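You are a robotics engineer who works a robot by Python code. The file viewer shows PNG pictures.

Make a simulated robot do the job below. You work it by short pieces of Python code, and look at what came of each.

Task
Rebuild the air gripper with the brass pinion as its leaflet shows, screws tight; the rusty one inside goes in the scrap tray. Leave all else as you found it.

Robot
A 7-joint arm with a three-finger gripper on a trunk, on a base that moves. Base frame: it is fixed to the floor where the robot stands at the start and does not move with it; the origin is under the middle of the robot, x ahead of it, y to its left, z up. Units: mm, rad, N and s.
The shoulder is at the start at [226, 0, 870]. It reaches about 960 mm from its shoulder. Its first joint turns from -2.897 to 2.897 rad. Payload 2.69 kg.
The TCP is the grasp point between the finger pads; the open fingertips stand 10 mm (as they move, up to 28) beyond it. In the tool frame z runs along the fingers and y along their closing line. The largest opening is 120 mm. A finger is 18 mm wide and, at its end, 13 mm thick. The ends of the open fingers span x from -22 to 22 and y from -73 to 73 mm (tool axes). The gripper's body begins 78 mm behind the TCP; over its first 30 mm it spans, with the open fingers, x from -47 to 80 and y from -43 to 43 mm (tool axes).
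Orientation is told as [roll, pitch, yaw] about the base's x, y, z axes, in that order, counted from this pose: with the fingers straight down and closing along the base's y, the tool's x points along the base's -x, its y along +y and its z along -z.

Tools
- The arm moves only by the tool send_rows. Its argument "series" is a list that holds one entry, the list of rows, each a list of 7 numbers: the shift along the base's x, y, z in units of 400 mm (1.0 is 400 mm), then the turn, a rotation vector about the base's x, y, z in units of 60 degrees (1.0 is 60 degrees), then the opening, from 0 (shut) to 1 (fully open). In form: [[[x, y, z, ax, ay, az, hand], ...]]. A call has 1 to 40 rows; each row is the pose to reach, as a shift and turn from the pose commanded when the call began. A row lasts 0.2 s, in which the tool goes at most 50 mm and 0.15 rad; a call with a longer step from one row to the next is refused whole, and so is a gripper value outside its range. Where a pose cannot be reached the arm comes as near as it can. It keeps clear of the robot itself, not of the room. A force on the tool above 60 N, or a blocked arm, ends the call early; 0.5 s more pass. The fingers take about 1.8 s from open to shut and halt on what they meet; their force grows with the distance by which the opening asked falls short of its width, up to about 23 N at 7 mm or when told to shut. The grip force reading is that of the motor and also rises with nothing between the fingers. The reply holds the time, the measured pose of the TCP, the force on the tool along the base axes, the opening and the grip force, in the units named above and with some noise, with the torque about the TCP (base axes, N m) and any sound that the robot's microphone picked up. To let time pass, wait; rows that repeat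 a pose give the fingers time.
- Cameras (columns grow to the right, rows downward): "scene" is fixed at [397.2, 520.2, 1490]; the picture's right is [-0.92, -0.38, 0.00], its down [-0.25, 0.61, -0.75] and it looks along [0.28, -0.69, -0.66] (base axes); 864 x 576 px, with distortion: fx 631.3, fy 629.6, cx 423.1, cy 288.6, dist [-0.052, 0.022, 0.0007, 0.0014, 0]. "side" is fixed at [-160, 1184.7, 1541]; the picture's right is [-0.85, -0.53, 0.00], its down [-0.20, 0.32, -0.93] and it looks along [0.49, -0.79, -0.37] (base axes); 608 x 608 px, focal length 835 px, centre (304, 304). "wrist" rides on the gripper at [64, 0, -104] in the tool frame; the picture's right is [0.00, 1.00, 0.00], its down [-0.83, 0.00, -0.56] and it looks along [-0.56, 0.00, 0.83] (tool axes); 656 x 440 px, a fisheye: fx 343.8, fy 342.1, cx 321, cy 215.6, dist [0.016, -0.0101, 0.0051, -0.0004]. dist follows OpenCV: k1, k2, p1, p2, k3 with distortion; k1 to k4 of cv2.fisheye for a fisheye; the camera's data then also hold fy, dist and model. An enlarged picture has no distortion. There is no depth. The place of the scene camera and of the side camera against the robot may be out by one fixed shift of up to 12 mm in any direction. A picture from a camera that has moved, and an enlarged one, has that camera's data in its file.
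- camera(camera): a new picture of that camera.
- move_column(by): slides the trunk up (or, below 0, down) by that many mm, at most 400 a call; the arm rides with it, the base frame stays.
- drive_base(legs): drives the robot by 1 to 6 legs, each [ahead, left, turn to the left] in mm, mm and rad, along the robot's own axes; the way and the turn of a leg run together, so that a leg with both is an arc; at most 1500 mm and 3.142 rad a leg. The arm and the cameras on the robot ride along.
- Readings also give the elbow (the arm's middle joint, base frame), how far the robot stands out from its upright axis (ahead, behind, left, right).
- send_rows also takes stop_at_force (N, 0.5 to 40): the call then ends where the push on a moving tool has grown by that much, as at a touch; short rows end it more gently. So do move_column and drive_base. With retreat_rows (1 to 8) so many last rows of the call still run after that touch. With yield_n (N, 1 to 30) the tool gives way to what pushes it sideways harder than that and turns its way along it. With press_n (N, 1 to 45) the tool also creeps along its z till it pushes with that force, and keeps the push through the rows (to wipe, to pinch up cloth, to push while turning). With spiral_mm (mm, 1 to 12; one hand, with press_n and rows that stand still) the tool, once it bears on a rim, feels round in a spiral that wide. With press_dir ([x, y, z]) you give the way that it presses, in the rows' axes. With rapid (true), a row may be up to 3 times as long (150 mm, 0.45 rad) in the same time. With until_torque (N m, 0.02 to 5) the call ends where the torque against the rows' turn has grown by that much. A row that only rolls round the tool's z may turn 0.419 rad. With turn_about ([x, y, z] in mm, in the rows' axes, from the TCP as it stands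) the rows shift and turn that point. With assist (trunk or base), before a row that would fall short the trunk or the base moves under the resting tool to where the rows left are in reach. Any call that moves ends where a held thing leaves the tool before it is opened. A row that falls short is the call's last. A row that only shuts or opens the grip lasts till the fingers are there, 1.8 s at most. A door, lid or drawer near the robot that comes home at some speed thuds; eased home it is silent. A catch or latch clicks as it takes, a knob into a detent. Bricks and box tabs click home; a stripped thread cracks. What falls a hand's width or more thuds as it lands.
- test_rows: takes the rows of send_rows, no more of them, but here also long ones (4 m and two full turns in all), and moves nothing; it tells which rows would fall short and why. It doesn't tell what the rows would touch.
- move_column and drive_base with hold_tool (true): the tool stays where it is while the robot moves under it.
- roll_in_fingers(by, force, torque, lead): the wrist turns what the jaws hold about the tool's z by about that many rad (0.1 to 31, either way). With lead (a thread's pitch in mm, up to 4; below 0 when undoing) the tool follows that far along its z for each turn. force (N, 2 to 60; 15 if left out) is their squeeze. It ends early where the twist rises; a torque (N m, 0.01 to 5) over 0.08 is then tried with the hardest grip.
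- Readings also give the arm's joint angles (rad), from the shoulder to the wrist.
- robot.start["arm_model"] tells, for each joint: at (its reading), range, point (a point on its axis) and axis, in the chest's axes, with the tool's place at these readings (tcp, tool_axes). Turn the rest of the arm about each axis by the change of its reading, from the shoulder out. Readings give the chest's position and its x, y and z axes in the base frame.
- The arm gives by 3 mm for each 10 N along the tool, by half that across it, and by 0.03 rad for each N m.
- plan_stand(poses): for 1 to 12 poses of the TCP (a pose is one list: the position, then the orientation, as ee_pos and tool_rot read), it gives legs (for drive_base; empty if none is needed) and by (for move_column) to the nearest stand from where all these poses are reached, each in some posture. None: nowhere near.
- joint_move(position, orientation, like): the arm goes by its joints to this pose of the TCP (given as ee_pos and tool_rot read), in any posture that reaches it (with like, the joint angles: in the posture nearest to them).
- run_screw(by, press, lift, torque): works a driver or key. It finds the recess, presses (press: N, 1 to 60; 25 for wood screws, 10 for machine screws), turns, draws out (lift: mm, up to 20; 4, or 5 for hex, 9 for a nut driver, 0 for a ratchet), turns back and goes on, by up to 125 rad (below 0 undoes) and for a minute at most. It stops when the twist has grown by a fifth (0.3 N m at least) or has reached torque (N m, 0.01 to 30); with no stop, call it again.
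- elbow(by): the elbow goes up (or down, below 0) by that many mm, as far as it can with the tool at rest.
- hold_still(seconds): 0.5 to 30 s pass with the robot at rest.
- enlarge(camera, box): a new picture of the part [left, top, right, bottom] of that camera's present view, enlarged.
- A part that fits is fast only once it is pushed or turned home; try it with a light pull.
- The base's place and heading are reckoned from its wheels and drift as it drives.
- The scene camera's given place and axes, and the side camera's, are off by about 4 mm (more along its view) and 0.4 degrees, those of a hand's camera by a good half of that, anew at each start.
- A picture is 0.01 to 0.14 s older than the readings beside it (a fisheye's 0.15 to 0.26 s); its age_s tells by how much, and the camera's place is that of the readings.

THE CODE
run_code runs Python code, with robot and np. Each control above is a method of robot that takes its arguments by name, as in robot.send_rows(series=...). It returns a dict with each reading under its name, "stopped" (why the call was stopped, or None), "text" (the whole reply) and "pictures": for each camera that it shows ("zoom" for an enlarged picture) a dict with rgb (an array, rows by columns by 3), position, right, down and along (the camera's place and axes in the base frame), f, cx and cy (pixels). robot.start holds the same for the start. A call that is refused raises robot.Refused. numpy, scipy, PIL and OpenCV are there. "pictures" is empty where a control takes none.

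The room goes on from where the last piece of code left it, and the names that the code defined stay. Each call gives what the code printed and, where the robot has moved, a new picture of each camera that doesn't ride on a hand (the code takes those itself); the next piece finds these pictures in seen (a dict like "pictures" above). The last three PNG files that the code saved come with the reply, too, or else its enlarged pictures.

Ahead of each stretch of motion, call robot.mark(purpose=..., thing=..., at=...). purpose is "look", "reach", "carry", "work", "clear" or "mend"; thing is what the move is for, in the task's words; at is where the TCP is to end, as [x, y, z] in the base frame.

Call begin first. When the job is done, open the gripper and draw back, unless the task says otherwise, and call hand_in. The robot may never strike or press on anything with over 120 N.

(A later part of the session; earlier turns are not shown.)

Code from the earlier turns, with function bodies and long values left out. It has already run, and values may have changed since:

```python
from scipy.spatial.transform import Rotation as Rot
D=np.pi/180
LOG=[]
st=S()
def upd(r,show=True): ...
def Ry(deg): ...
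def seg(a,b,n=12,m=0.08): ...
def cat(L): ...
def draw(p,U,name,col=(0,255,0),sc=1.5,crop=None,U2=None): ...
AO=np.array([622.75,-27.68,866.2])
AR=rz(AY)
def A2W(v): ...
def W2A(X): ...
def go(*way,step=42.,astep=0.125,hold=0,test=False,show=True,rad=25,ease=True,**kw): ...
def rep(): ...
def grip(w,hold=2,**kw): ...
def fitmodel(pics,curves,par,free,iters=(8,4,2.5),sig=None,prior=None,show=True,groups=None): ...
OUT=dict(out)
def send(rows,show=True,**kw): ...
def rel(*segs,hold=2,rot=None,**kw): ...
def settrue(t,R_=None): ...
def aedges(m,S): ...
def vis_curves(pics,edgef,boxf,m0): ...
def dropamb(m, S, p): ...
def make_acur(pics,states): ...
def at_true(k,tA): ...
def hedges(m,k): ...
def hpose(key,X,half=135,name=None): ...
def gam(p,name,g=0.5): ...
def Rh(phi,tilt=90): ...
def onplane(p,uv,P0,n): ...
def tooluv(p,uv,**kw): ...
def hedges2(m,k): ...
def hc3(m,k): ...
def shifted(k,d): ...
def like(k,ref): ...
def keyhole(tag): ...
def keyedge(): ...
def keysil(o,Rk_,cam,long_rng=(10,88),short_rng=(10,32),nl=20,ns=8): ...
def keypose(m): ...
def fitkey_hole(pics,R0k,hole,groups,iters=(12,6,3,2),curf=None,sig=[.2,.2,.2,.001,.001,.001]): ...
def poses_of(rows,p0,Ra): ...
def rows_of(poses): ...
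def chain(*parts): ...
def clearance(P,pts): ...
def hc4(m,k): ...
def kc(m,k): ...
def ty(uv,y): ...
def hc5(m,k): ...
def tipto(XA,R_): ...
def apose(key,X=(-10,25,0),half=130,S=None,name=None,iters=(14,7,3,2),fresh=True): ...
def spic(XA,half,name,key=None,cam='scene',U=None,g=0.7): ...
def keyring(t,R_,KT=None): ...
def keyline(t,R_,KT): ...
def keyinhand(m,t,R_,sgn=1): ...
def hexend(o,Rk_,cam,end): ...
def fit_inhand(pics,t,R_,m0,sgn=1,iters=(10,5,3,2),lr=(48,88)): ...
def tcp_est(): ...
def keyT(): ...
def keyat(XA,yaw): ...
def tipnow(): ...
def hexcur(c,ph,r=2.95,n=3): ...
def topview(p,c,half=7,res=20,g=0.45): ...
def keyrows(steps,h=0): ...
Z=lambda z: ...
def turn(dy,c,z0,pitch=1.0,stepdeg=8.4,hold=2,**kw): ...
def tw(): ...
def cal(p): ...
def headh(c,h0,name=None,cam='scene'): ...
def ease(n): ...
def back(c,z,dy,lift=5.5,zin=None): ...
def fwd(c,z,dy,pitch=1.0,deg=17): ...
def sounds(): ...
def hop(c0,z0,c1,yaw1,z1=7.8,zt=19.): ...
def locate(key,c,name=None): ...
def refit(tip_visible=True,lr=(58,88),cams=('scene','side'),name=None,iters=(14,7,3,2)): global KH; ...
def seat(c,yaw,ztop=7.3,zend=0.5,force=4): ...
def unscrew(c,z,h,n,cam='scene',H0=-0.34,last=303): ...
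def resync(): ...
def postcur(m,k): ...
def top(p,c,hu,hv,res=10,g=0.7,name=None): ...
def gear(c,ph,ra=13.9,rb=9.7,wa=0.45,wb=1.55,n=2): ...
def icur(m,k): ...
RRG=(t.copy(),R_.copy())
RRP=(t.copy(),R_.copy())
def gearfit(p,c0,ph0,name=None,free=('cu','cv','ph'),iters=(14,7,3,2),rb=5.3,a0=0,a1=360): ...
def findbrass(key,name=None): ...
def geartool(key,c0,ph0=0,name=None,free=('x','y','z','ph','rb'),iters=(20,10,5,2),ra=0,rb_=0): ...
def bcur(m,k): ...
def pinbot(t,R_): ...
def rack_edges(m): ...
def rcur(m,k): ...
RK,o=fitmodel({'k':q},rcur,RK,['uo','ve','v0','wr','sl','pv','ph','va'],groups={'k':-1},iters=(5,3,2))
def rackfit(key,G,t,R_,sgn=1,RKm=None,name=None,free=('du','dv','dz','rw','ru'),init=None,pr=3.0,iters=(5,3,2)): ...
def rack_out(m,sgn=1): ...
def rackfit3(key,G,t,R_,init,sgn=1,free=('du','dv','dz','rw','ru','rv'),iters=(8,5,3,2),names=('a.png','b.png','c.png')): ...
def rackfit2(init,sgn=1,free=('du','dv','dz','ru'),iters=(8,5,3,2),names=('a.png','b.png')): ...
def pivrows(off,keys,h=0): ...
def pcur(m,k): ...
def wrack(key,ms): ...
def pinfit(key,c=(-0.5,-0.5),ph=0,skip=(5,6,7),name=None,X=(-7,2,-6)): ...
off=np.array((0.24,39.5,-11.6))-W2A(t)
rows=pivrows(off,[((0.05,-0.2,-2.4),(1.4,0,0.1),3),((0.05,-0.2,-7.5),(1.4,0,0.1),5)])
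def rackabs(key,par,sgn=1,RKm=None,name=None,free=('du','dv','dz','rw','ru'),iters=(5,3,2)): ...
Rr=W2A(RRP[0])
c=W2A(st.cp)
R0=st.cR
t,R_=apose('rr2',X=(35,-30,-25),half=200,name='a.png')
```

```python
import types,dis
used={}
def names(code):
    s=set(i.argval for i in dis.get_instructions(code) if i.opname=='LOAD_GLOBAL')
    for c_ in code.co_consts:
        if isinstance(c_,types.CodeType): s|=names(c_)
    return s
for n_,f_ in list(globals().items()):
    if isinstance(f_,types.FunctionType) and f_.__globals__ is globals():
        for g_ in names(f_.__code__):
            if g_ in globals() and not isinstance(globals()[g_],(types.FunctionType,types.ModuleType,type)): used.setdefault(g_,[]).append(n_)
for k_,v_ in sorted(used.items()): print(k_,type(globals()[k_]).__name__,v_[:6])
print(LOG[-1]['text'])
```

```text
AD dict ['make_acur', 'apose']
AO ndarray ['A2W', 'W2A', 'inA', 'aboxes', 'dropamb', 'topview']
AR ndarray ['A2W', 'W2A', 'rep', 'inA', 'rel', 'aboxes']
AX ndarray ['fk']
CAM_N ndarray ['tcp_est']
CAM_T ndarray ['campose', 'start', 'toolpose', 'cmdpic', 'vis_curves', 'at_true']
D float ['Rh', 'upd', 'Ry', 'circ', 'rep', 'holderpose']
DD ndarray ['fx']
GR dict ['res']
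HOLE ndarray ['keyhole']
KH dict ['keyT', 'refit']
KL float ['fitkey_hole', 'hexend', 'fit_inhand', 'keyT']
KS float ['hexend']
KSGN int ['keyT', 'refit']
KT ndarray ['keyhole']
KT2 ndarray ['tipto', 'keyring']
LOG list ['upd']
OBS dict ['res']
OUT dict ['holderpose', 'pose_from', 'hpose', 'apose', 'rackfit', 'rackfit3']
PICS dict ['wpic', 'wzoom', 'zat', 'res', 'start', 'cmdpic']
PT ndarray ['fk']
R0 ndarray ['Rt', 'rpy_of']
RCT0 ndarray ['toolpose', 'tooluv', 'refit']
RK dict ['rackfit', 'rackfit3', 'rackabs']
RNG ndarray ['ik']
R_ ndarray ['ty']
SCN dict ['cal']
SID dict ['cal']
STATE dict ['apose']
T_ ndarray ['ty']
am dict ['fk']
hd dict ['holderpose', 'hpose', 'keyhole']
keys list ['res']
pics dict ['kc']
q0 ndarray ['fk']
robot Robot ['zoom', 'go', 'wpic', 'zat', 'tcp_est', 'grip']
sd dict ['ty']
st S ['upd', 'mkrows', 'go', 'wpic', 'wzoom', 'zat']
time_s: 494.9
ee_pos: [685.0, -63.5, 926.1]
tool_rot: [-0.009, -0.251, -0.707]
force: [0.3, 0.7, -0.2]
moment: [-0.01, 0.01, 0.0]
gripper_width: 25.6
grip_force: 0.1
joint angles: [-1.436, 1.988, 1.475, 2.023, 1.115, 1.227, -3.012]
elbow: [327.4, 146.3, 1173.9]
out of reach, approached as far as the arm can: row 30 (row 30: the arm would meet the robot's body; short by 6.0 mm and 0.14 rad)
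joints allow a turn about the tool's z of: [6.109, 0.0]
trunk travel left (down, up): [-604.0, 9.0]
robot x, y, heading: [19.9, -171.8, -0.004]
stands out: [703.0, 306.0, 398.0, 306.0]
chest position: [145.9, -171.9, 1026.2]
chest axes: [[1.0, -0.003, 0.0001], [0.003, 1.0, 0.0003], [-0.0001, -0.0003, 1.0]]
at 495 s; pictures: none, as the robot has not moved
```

```python
R0=np.diag([-1.,1,-1])
def Rt(rpy,_R=np.diag([-1.,1,-1])): return Rot.from_euler('xyz',rpy).as_matrix()@_R
def rpy_of(R,_R=np.diag([-1.,1,-1])): return Rot.from_matrix(R@_R).as_euler('xyz')
upd(st.r,False); st.cR=st.R.copy(); st.cp=tcp_est(); st.h=26; rep()
t,R_=apose('rr2',X=(10,-30,-10),half=170,name='a.png',iters=(20,10,4,2))
settrue(t,R_)
print(Ry(0),W2A(RRP[0]),rpy_of(RRP[1])/D)
way=((A2W(Rr+(-3,3,62)),Ry(277),26),(A2W(Rr+(0,0,48)),Ry(273.7),26),(A2W(Rr+(0,0,22)),Ry(273.7),26))
go(*way,step=20,astep=0.13,rad=8,hold=3,test=True)
```

```text
t 494.9 cmdA [ 60.4 -40.6  60. ] eeA [ 59.9 -39.7  59.9] camA [ 60.8 -41.6  60.2] rpy [ -0.52 -14.38 -40.51] cmd [ -0.52 -14.38 -40.51] 
  FA [ 0.3  0.7 -0.2] MA [-0.01  0.01  0.  ] w 25.6 g 0.1 stop None | ["out of reach, approached as far as the arm can: row 30 (row 30: the arm would meet the robot's body; short by 6.0 mm and 0.14 rad)"]
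rr2 n 65 / 216 med px 0.08 corr [6.7170e-01 2.3346e+00 1.5924e+00 1.0000e-04 2.0000e-04 4.1000e-02]
TRUE [ 58.61 -40.52  61.4 ] [ -0.31 -14.24 -42.98]
[[-1.  0.  0.]
 [ 0.  1.  0.]
 [ 0.  0. -1.]] [ 78.27111311 -58.14004073 -19.89794797] [-9.86333351e-02 -4.97296564e-02 -8.62775183e+01]
13 every row is in reach
at 495 s; pictures: scene, side, a.png
```

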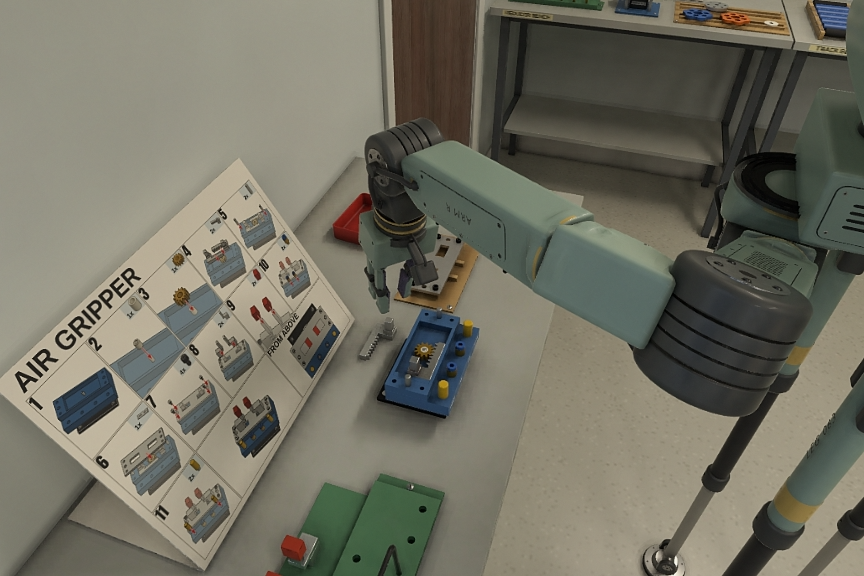

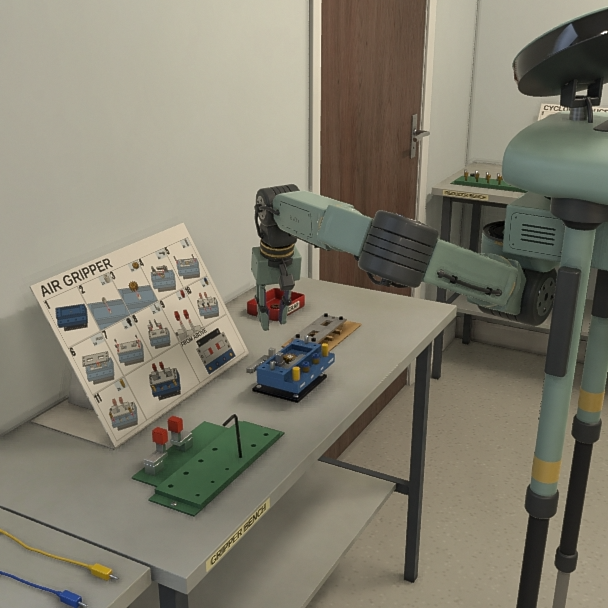

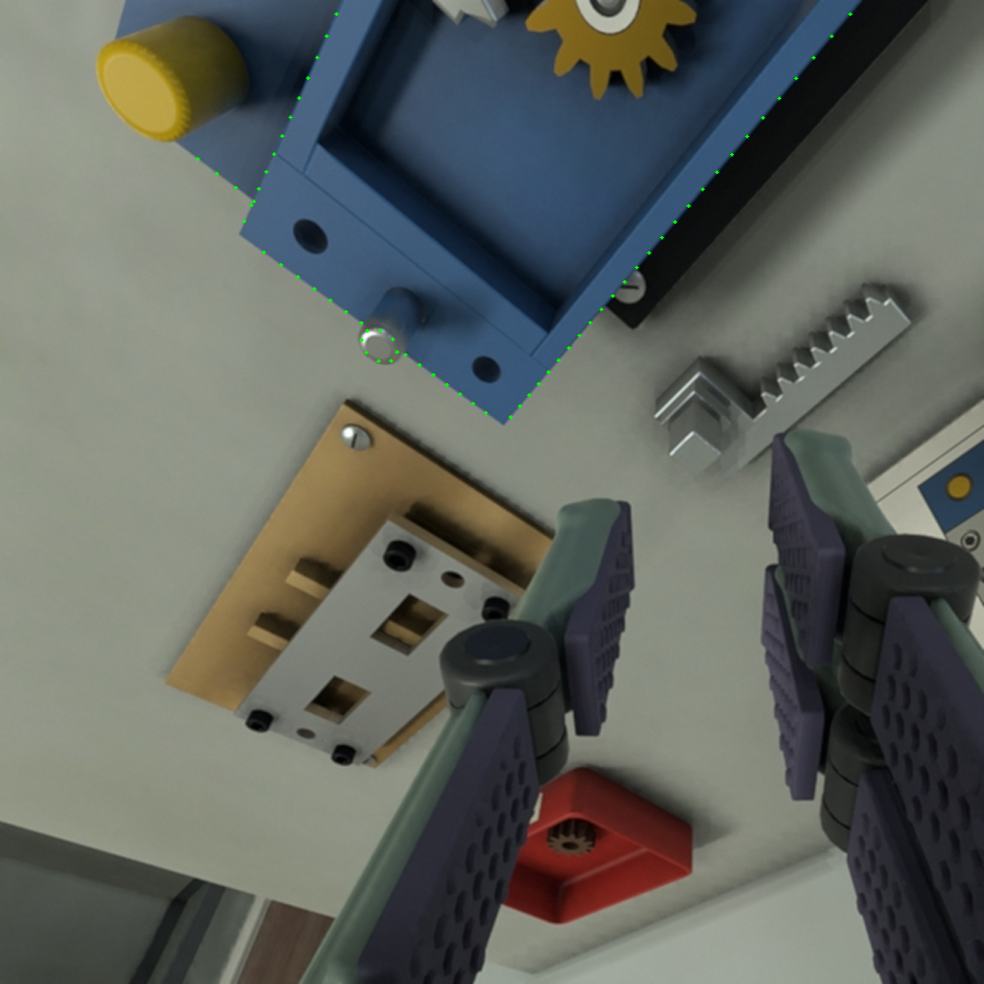

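```python
settrue(A2W((59.3,-41.7,60.6)),st.R.copy())
robot.mark(purpose='mend',thing='right rack',at=[float(x) for x in A2W(Rr+(0,0,22))])
go(*way,step=20,astep=0.13,rad=8,hold=3)
t,R_=apose('rr3',X=(35,-30,-25),half=200,name='a.png')
```

```text
t 497.8 cmdA [ 78.3 -58.1   2.1] eeA [ 79.4 -56.2   2.1] camA [ 80.4 -57.5   2.2] rpy [  0.29  -0.17 -86.57] cmd [  0.    0.  -86.3] 
  FA [0.5 0.2 0.1] MA [0.02 0.02 0.01] w 25.6 g 0.0 stop None | []
rr3 n 136 / 197 med px 0.19 corr [ 0.8833  0.2288  0.1775  0.0015 -0.006   0.0024]
TRUE [ 78.16 -57.91   2.25] [ -0.18  -0.14 -86.73]
at 498 s; pictures: scene, side, a.png
```

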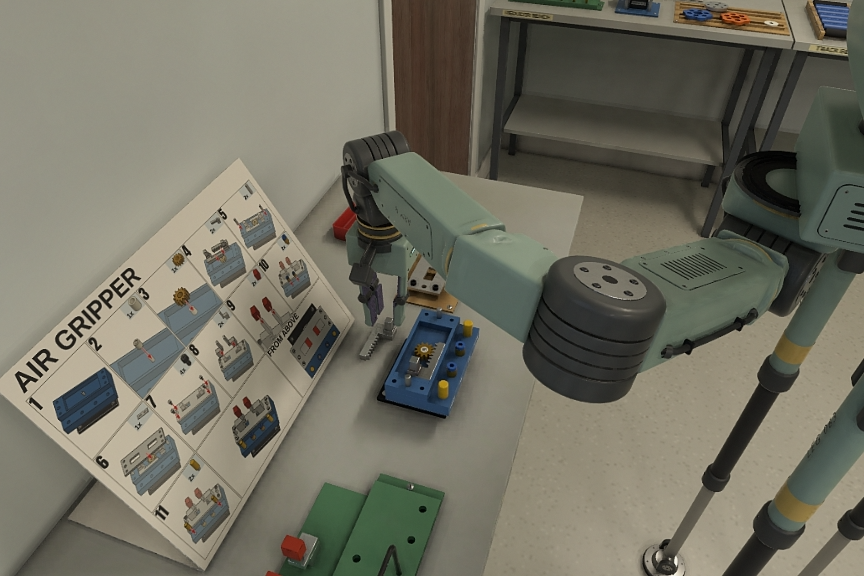

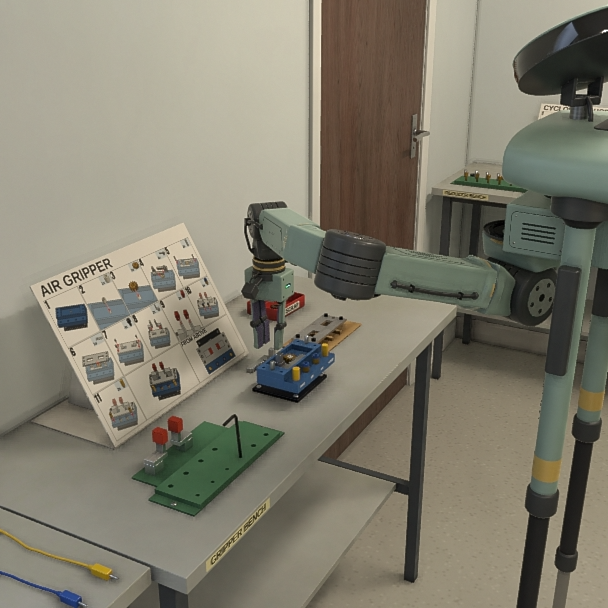

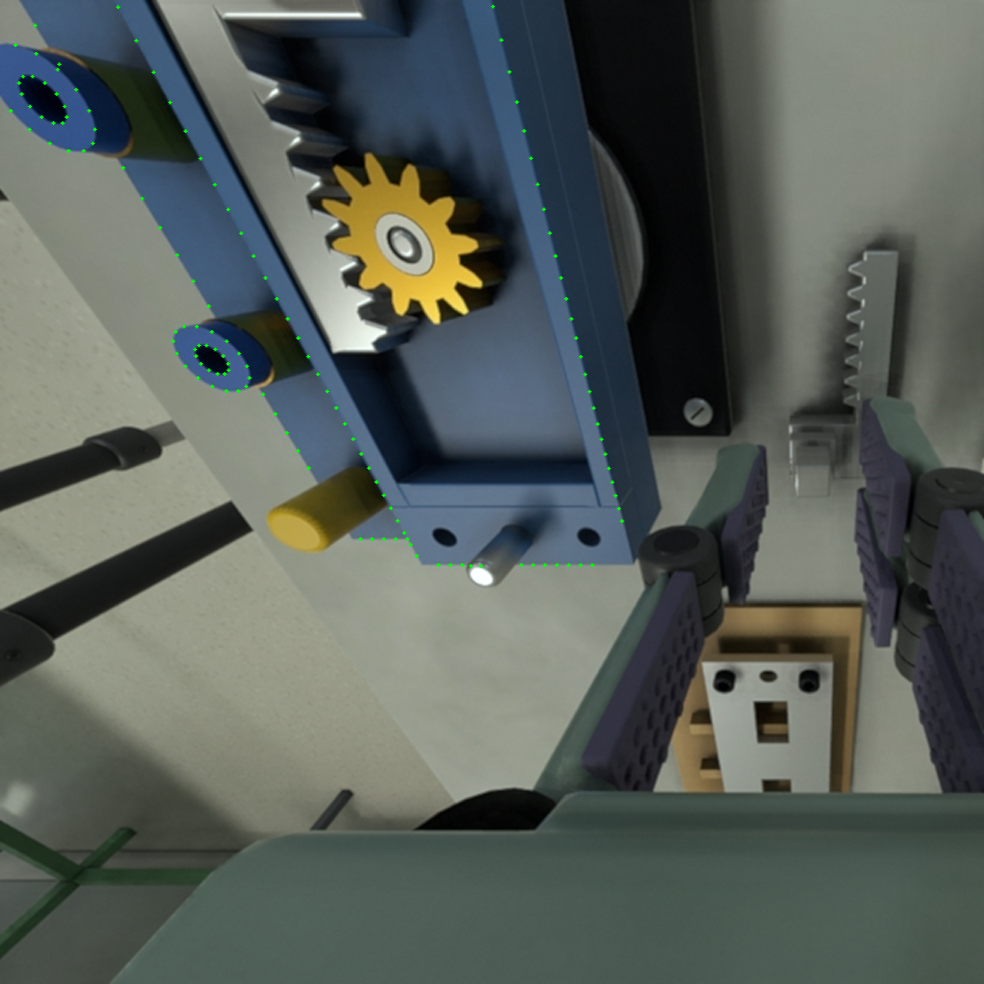

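```python
settrue(t,R_)
robot.mark(purpose='reach',thing='right rack',at=[float(x) for x in RRP[0]])
d=Rr+(0,0,0.1)-W2A(st.cp)
rel((d*0.6,7),(d,5),hold=1,rot=(0,0,0.4),stop_at_force=5)
grip(0,hold=2)
def rcurR(m,k):
    X,T=rack_edges(m); S_=np.diag([-1,-1,1.]); return X@S_@AR.T+AO,T@S_@AR.T
qq={k:v for k,v in OUT['rr_g'].items() if k!='w'}
RKR,o=fitmodel({'k':qq},rcurR,dict(RK),['uo','ve','v0','wr','sl','pv','ph','va'],groups={'k':-1},iters=(5,3,2))
def rackpose(G,sgn,du,dv,dz,ru):
    piv=np.array((0,40.*sgn,-16.3)); Q=Rot.from_rotvec(np.array([ru,0,0])*D).as_matrix()
    return A2W(piv+(du,dv,dz)+Q@(W2A(G[0])-piv)),AR@Q@AR.T@G[1]
if 10<st.w<12.5:
    robot.mark(purpose='carry',thing='right rack',at=[float(x) for x in RRG[0]])
    P1,Q1=rackpose(RRG,-1,-1.0,1.3,16,4)
    go((A2W(Rr+(0,0,45)),Ry(273.7),0),(A2W((70,-55,56)),Ry(273.7),0),(A2W((40,-40,63)),Q1,0),(P1+(3,0,16),Q1,0),(P1+(0,0,9),Q1,0),(P1,Q1,0),step=24,rad=10,hold=3)
    t,R_=apose('rr4',X=(0,-10,-5),half=130,name='a.png')
    m=rackfit('rr4',RRG,t,R_,sgn=-1,RKm=RKR,name='b.png',pr=0.5)
    pm=pinfit('rr4',c=(0,-0.1),ph=1,skip=(11,0,1),name='c.png',X=(7,-2,-6))
```

```text
t 499.1 cmdA [ 78.3 -58.1 -19.8] eeA [ 80.2 -56.4 -20.2] camA [ 79.3 -57.1 -21.1] rpy [ 6.000e-02 -1.700e-01 -8.612e+01] cmd [ -0.18  -0.14 -86.33] 
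  FA [ 0.4 -0.9  0.1] MA [ 0.01 -0.01  0.04] w 25.6 g 0.1 stop None | []
t 500.3 cmdA [ 78.3 -58.1 -19.8] eeA [ 78.7 -56.1 -18.8] camA [ 79.5 -57.3 -20.2] rpy [  0.17  -0.17 -86.12] cmd [ -0.18  -0.14 -86.33] 
  FA [ 0.  -0.1  0.2] MA [ 0.03 -0.07  0.  ] w 11.4 g 23.3 stop None | []
k n 66 / 66 med px 0.15 corr 
{'uo': -24.342, 've': -20.023, 'v0': 0.101, 'wr': 2.069, 'sl': 0.355, 'pv': 39.928, 'ph': 5.432, 'va': 30.053}
t 502.8 cmdA [ -0.9 -36.1  46.2] eeA [ -0.1 -35.1  45.5] camA [  0.2 -35.1  45.2] rpy [  0.4    4.07 -86.06] cmd [ 3.000e-02  4.080e+00 -8.633e+01] 
  FA [ 0.   0.3 -1.2] MA [-0.03  0.04  0.06] w 11.4 g 22.9 stop None | []
rr4 n 123 / 178 med px 0.13 corr [-7.5170e-01 -1.0407e+00 -2.3940e-01 -1.2000e-03 -5.0000e-04  1.0000e-03]
TRUE [ -2.04 -36.79  45.75] [  0.33   4.23 -86.24]
if rigid {'du': -1.89, 'dv': 0.72, 'dz': 15.59, 'ru': 4.15, 'rv': -0.3, 'rw': 0.08}
k n 63 / 66 med px 0.26 corr 
{'du': -2.122, 'dv': 0.857, 'dz': 16.645, 'rw': -0.051, 'ru': 2.085}
k n 54 / 54 med px 0.46 corr 
{'cu': 0.139, 'cv': -0.252, 'ph': 0.776}
at 503 s; pictures: scene, side, a.png, b.png, c.png
```

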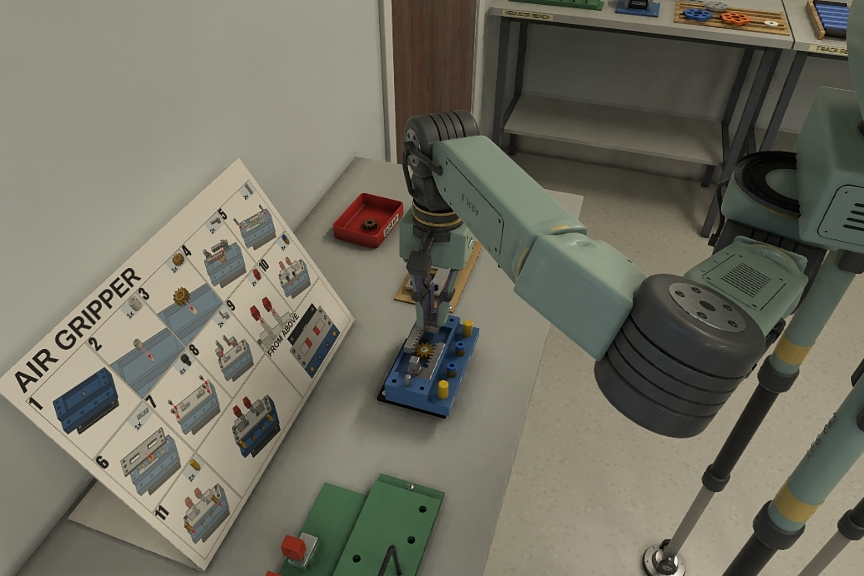

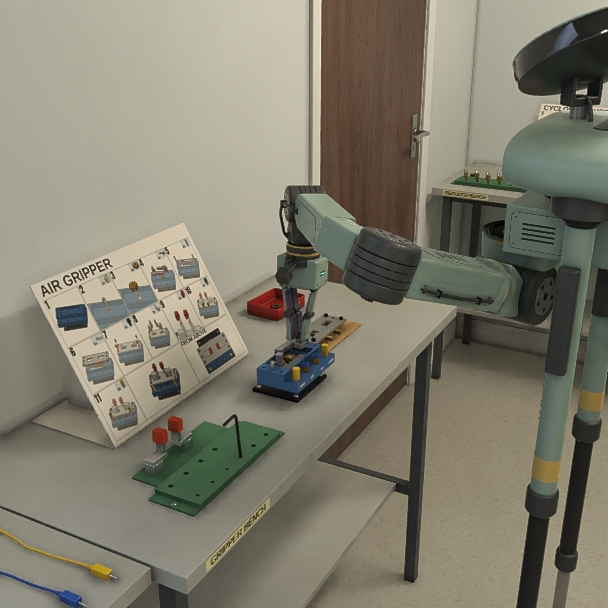

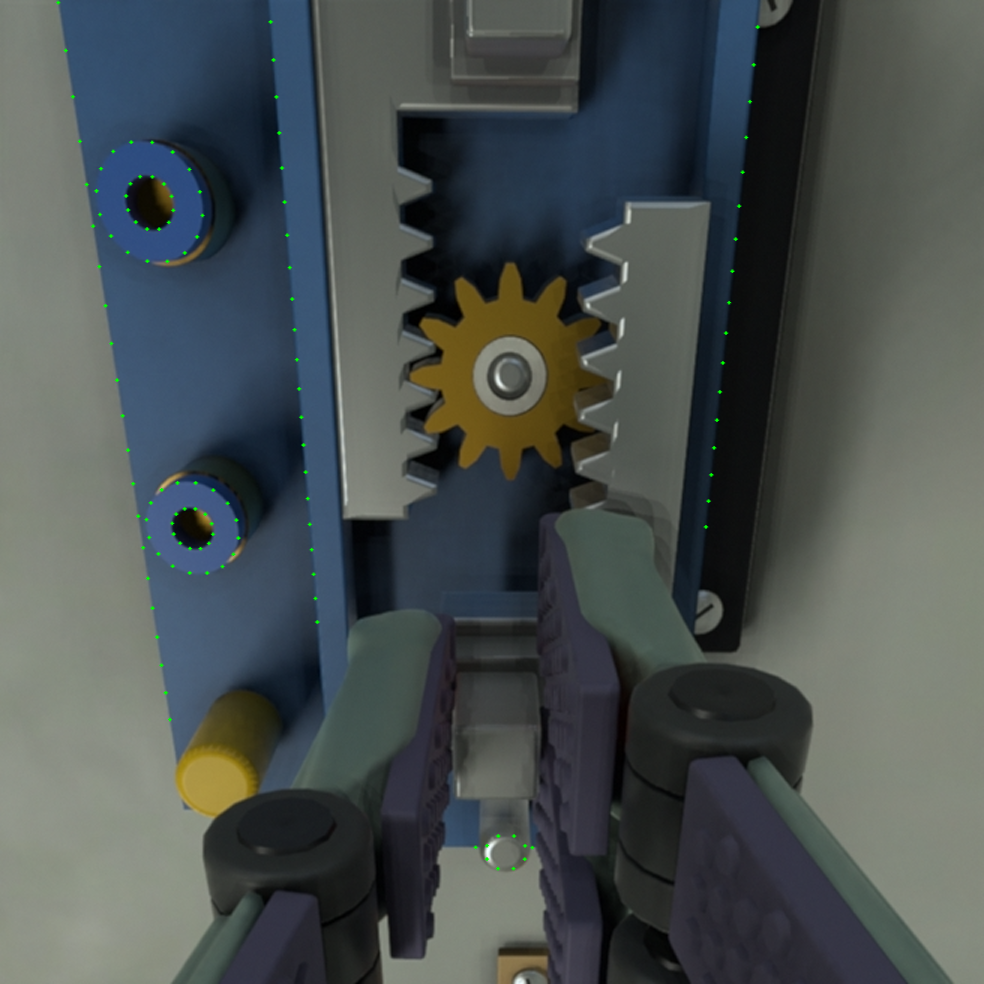

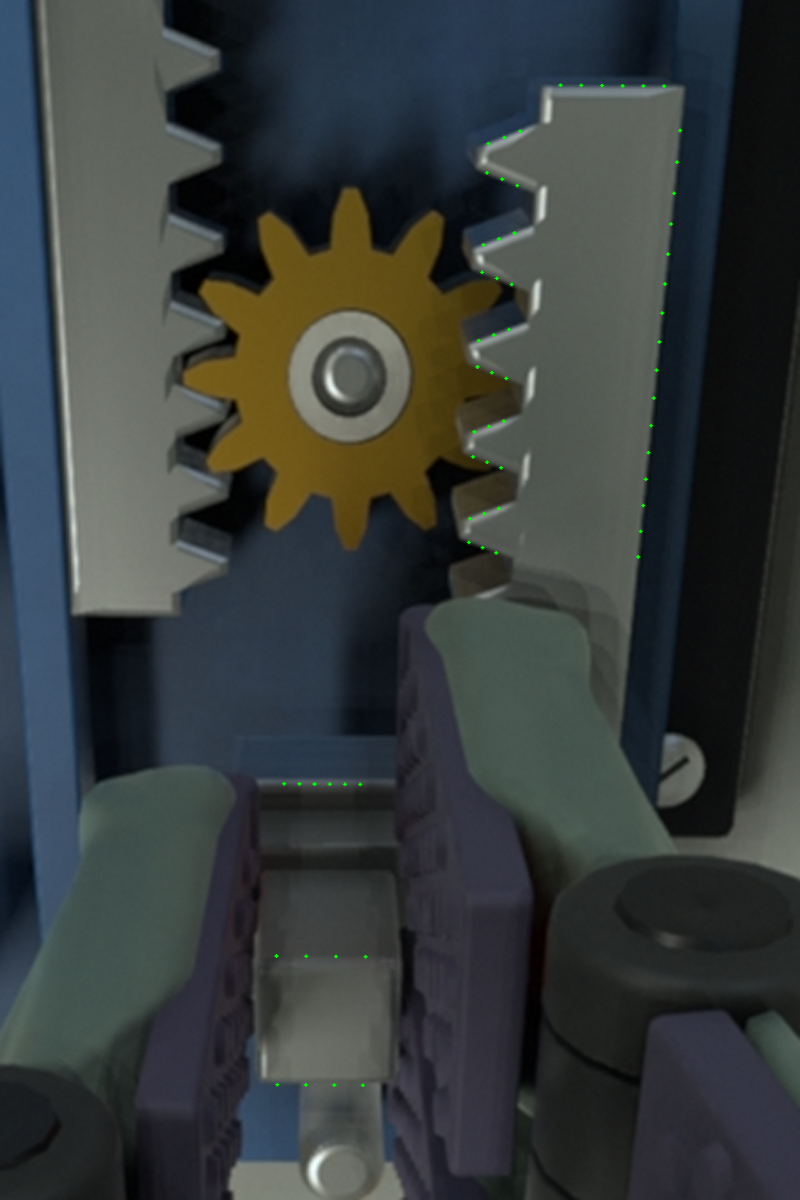

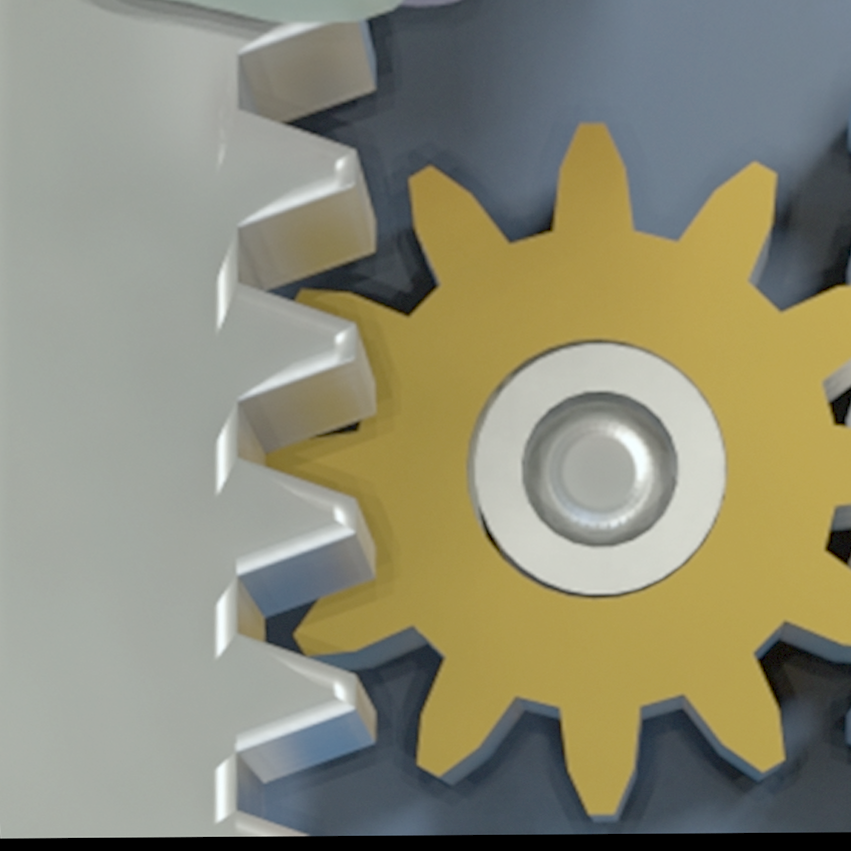

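```python
m=rackfit('rr4',RRG,t,R_,sgn=-1,RKm=RKR,name='b.png',pr=0.3,init=dict(dv=0.95),iters=(4,3,2))
def rack_outR(m):
    z=-6.8; uo=m['UO']; ve=m['VE']; vf=-19.8
    return cat([seg((uo,vf,z),(uo,5,z),12,.04),seg((uo,vf,z),(-14.5,vf,z),6,.1),seg((uo,vf,z),(uo,vf,z-9),5,.1),seg((uo,vf,z-9.5),(-14.5,vf,z-9.5),6,.1)])
p_=spic((5,-15,5),35,'a.png'); spic((5,-15,5),40,'c.png',cam='side');
```

```text
if rigid {'du': -1.89, 'dv': 0.72, 'dz': 15.59, 'ru': 4.15, 'rv': -0.3, 'rw': 0.08}
k n 66 / 66 med px 0.24 corr 
{'du': -1.953, 'dv': 1.229, 'dz': 14.938, 'rw': 0.123, 'ru': 4.096}
at 503 s; pictures: b.png, a.png, c.png
```

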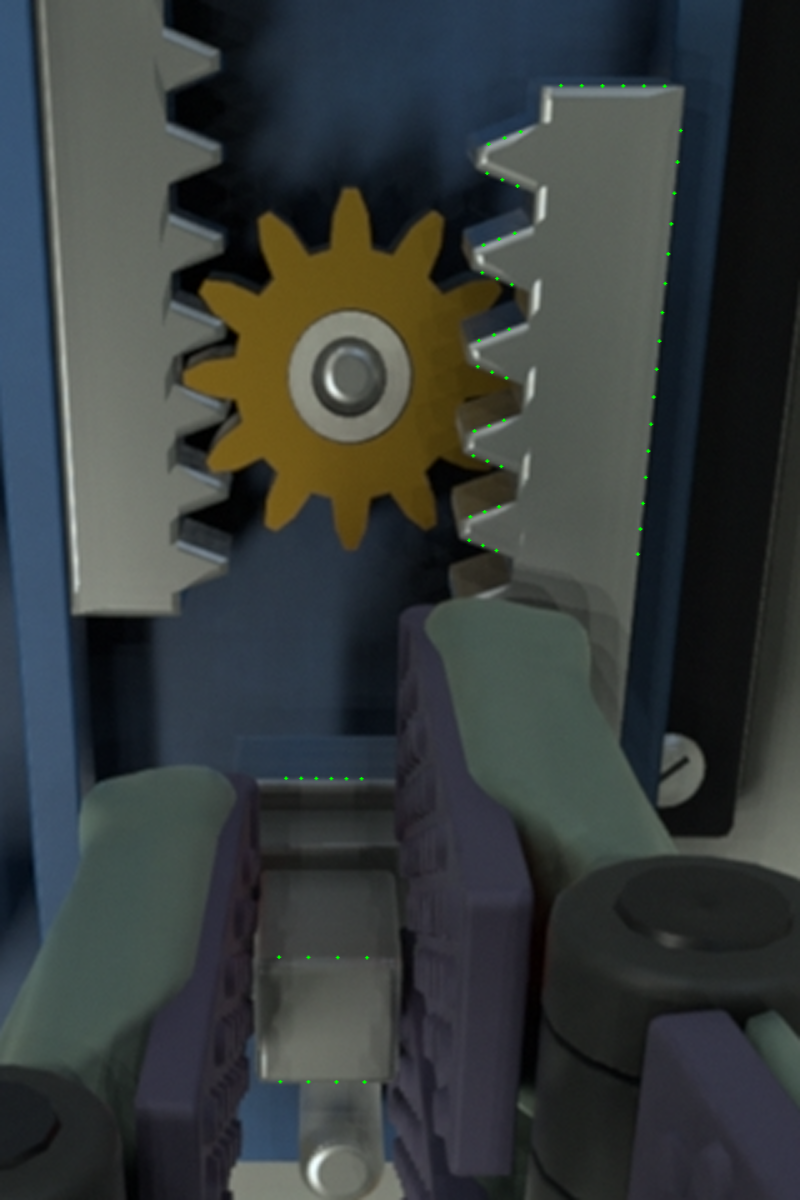

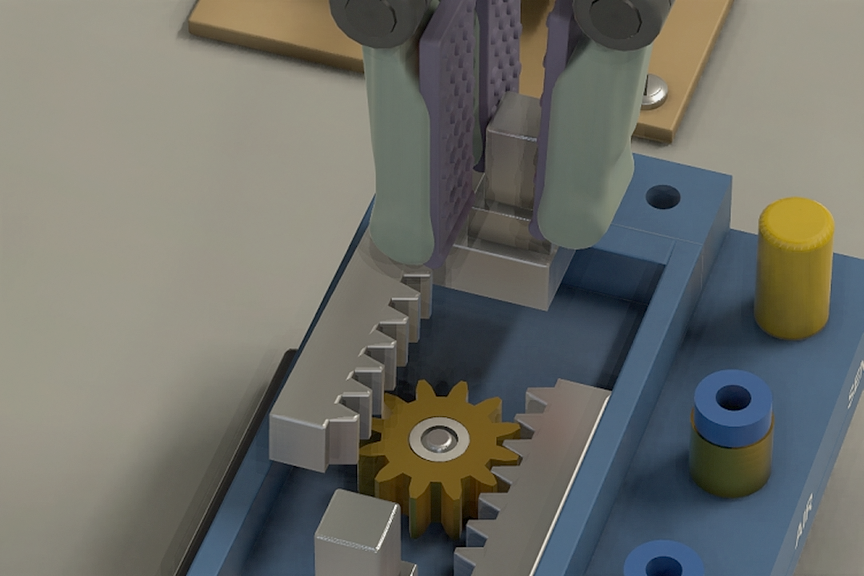

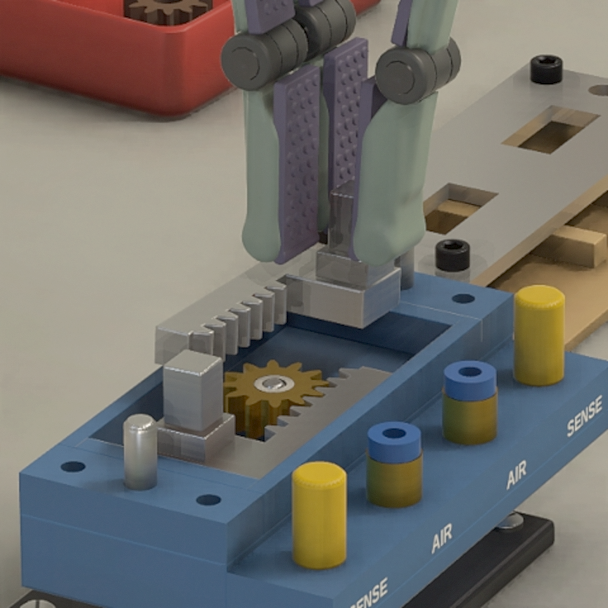

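```python
off=np.array((-1.95,-38.8,-1.4))-W2A(t)
rows=pivrows(off,[((0.8,-0.2,-5.0),(0,0,0),3),((2.2,-1.8,-5.3),(0,0,0),4)])
r=send(rows+[rows[-1]]*3,stop_at_force=5)
t,R_=apose('rr5',X=(0,-10,-5),half=130)
m=rackfit('rr5',RRG,t,R_,sgn=-1,RKm=RKR,name='b.png',pr=0.3,init=dict(dv=0.5,dz=-0.65),iters=(4,3,2))
pm=pinfit('rr5',c=(0.1,-0.2),ph=1,skip=(11,0,1),name='c.png',X=(7,-2,-6))
spic((8,-15,0),30,'a.png');
```

```text
t 505.0 cmdA [  1.3 -37.9  40.9] eeA [  2.5 -35.4  40.8] camA [  2.2 -36.9  38.9] rpy [  0.23   4.18 -86.23] cmd [ 3.000e-02  4.080e+00 -8.633e+01] 
  FA [-2.6  1.  -0.6] MA [0.04 0.11 0.  ] w 11.4 g 23.3 stop None | []
rr5 n 124 / 177 med px 0.15 corr [-1.0437  0.2249 -0.0528 -0.0013 -0.0011  0.0011]
TRUE [ 4.000e-02 -3.743e+01  4.071e+01] [  0.13   4.28 -86.29]
if rigid {'du': 0.03, 'dv': 0.11, 'dz': 10.55, 'ru': 4.2, 'rv': -0.1, 'rw': 0.04}
k n 66 / 66 med px 0.24 corr 
{'du': -0.053, 'dv': 0.581, 'dz': 9.983, 'rw': 0.035, 'ru': 4.073}
k n 54 / 54 med px 0.38 corr 
{'cu': 0.097, 'cv': -0.195, 'ph': 0.76}
at 505 s; pictures: scene, side, b.png, c.png, a.png
```

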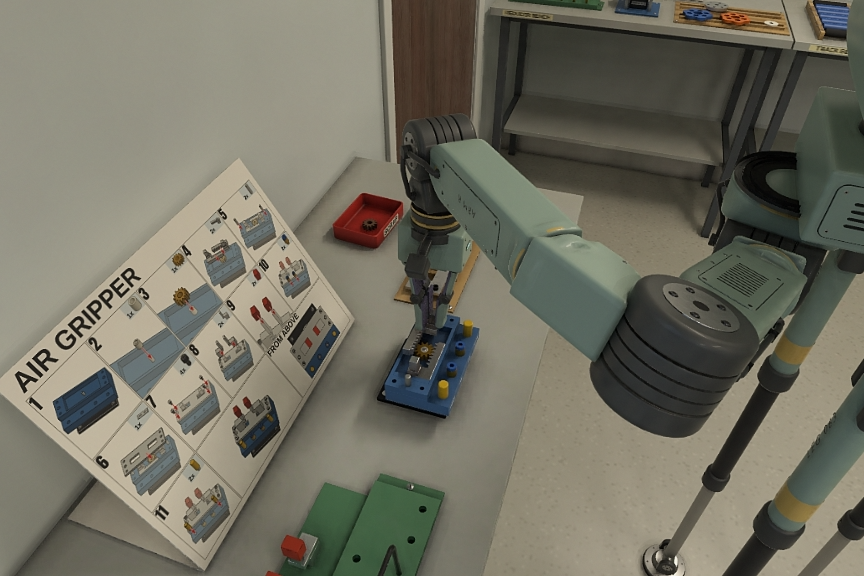

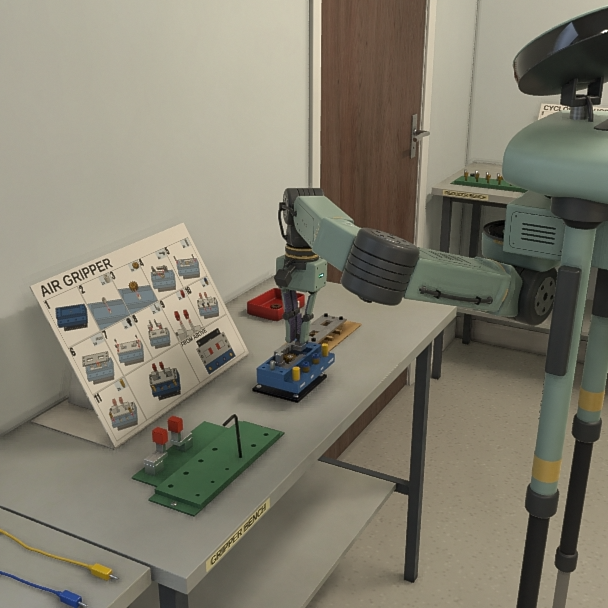

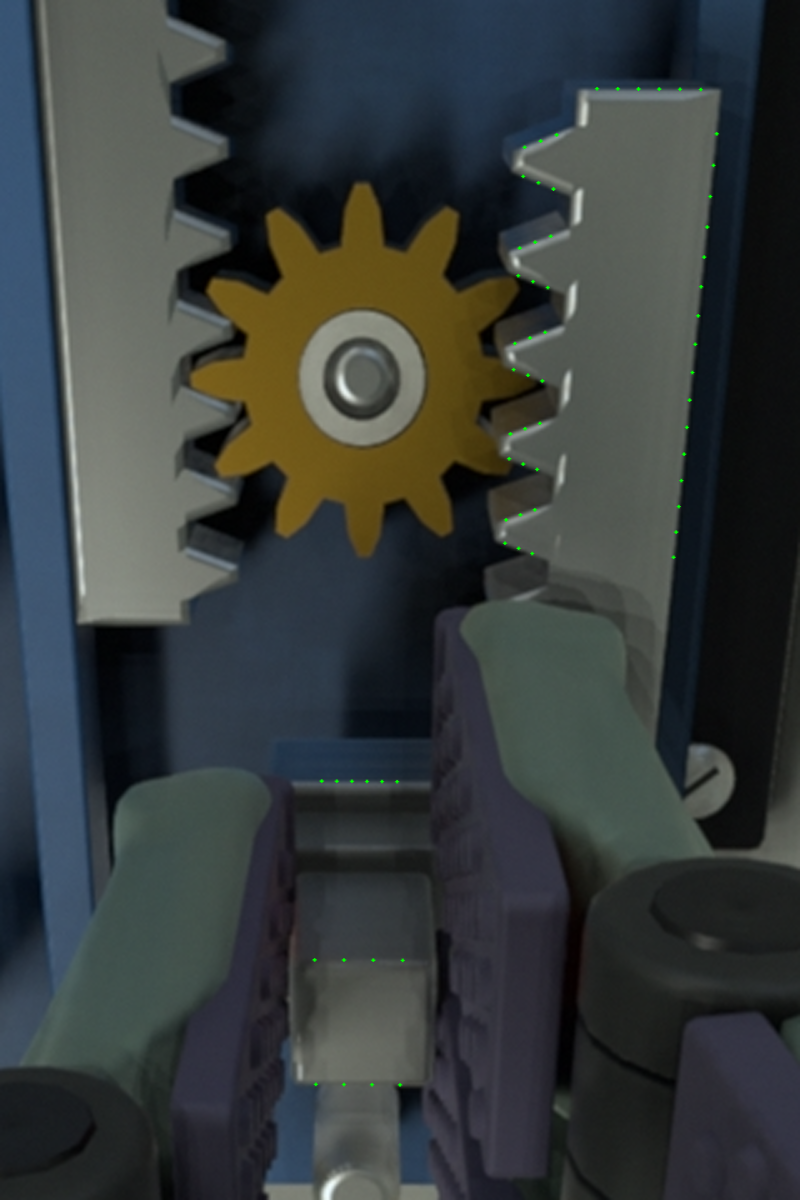

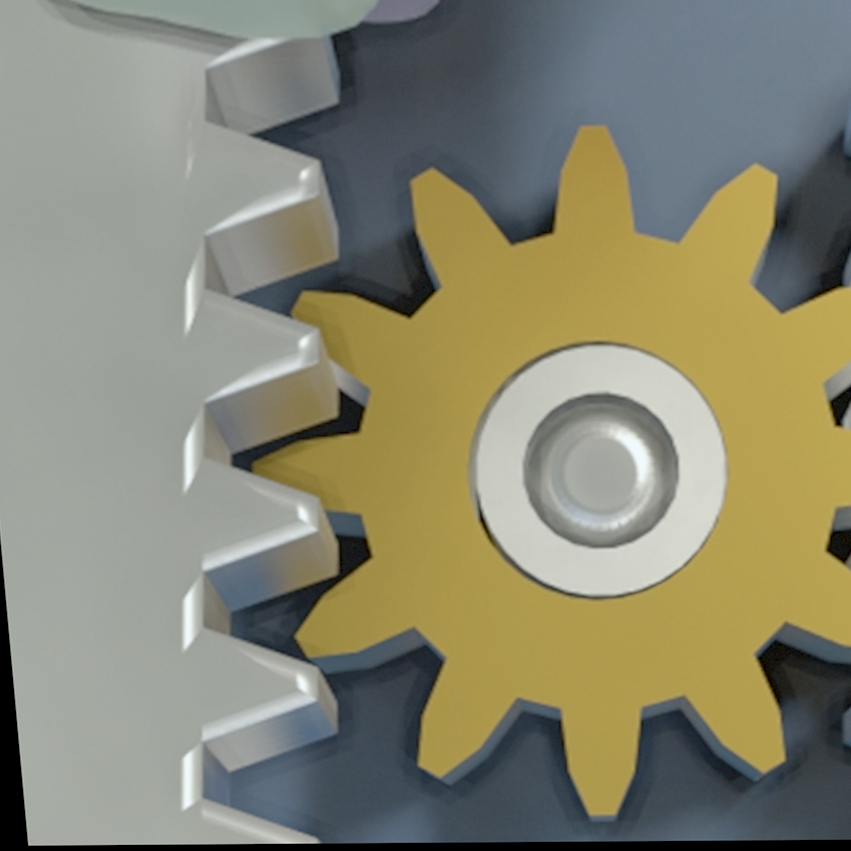

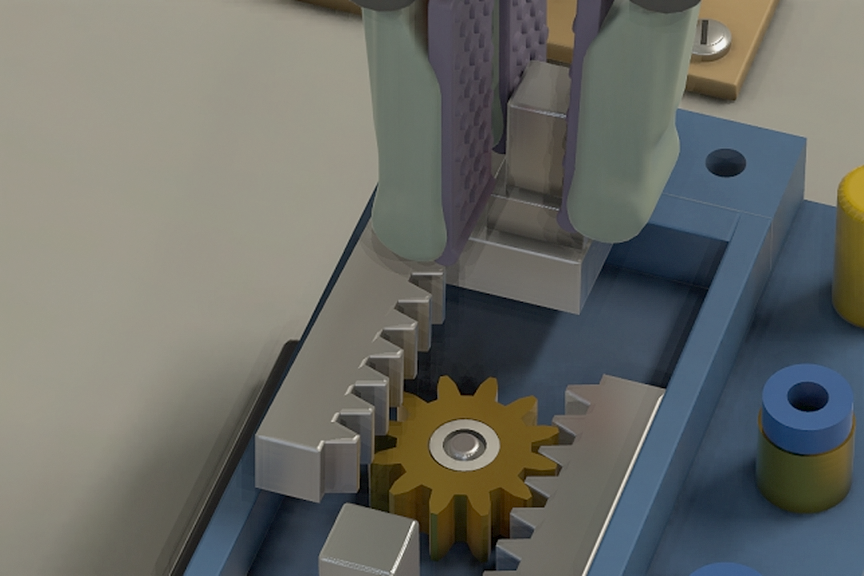

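```python
off=np.array((0,-39.4,-6.3))-W2A(t)
rows=pivrows(off,[((-0.25,-0.95,0),(0,0,0),2),((-0.25,-0.95,-4.5),(-0.5,0,0),5),((-0.45,-0.95,-7.5),(-3.8,0,0),4),((-0.45,-0.95,-12.5),(-3.8,0,0),4)])
r=send(rows+[rows[-1]],stop_at_force=3)
t,R_=apose('rr6',X=(0,-10,-5),half=130)
m=rackfit('rr6',RRG,t,R_,sgn=-1,RKm=RKR,name='b.png',pr=0.5,init=dict(dv=0.5,dz=-0.6),iters=(4,3,2))
pm=pinfit('rr6',c=(0.1,-0.2),ph=1,skip=(11,0,1),name='c.png',X=(7,-2,-6))
spic((8,-15,0),30,'a.png');
```

```text
t 506.4 cmdA [  1.4 -36.6  39.4] eeA [  2.  -36.3  40. ] camA [  0.8 -36.9  38.7] rpy [  0.23   4.18 -86.23] cmd [  0.23   4.18 -86.23] 
  FA [-0.8  0.1 -1.4] MA [-0.01  0.04  0.  ] w 11.4 g 23.7 stop stopped in row 4: the force on the tool changed by as much as was asked; the commanded pose now lies on the row's line, as far along as the tool got | ["stopped in row 4: the force on the tool changed by as much as was asked; the commanded pose now lies on the row's line, as far along as the tool got"]
rr6 n 116 / 172 med px 0.15 corr [-9.9520e-01 -1.6748e+00  8.5400e-01 -2.0000e-04 -8.0000e-04  1.3000e-03]
TRUE [  0.07 -38.12  40.14] [  0.14   4.25 -86.31]
if rigid {'du': 0.07, 'dv': -0.59, 'dz': 9.97, 'ru': 4.17, 'rv': -0.11, 'rw': 0.02}
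k n 66 / 66 med px 0.21 corr 
{'du': 0.009, 'dv': -0.149, 'dz': 9.458, 'rw': -0.042, 'ru': 4.011}
k n 50 / 54 med px 0.33 corr 
{'cu': 0.109, 'cv': -0.22, 'ph': 0.786}
at 506 s; pictures: scene, side, b.png, c.png, a.png
```

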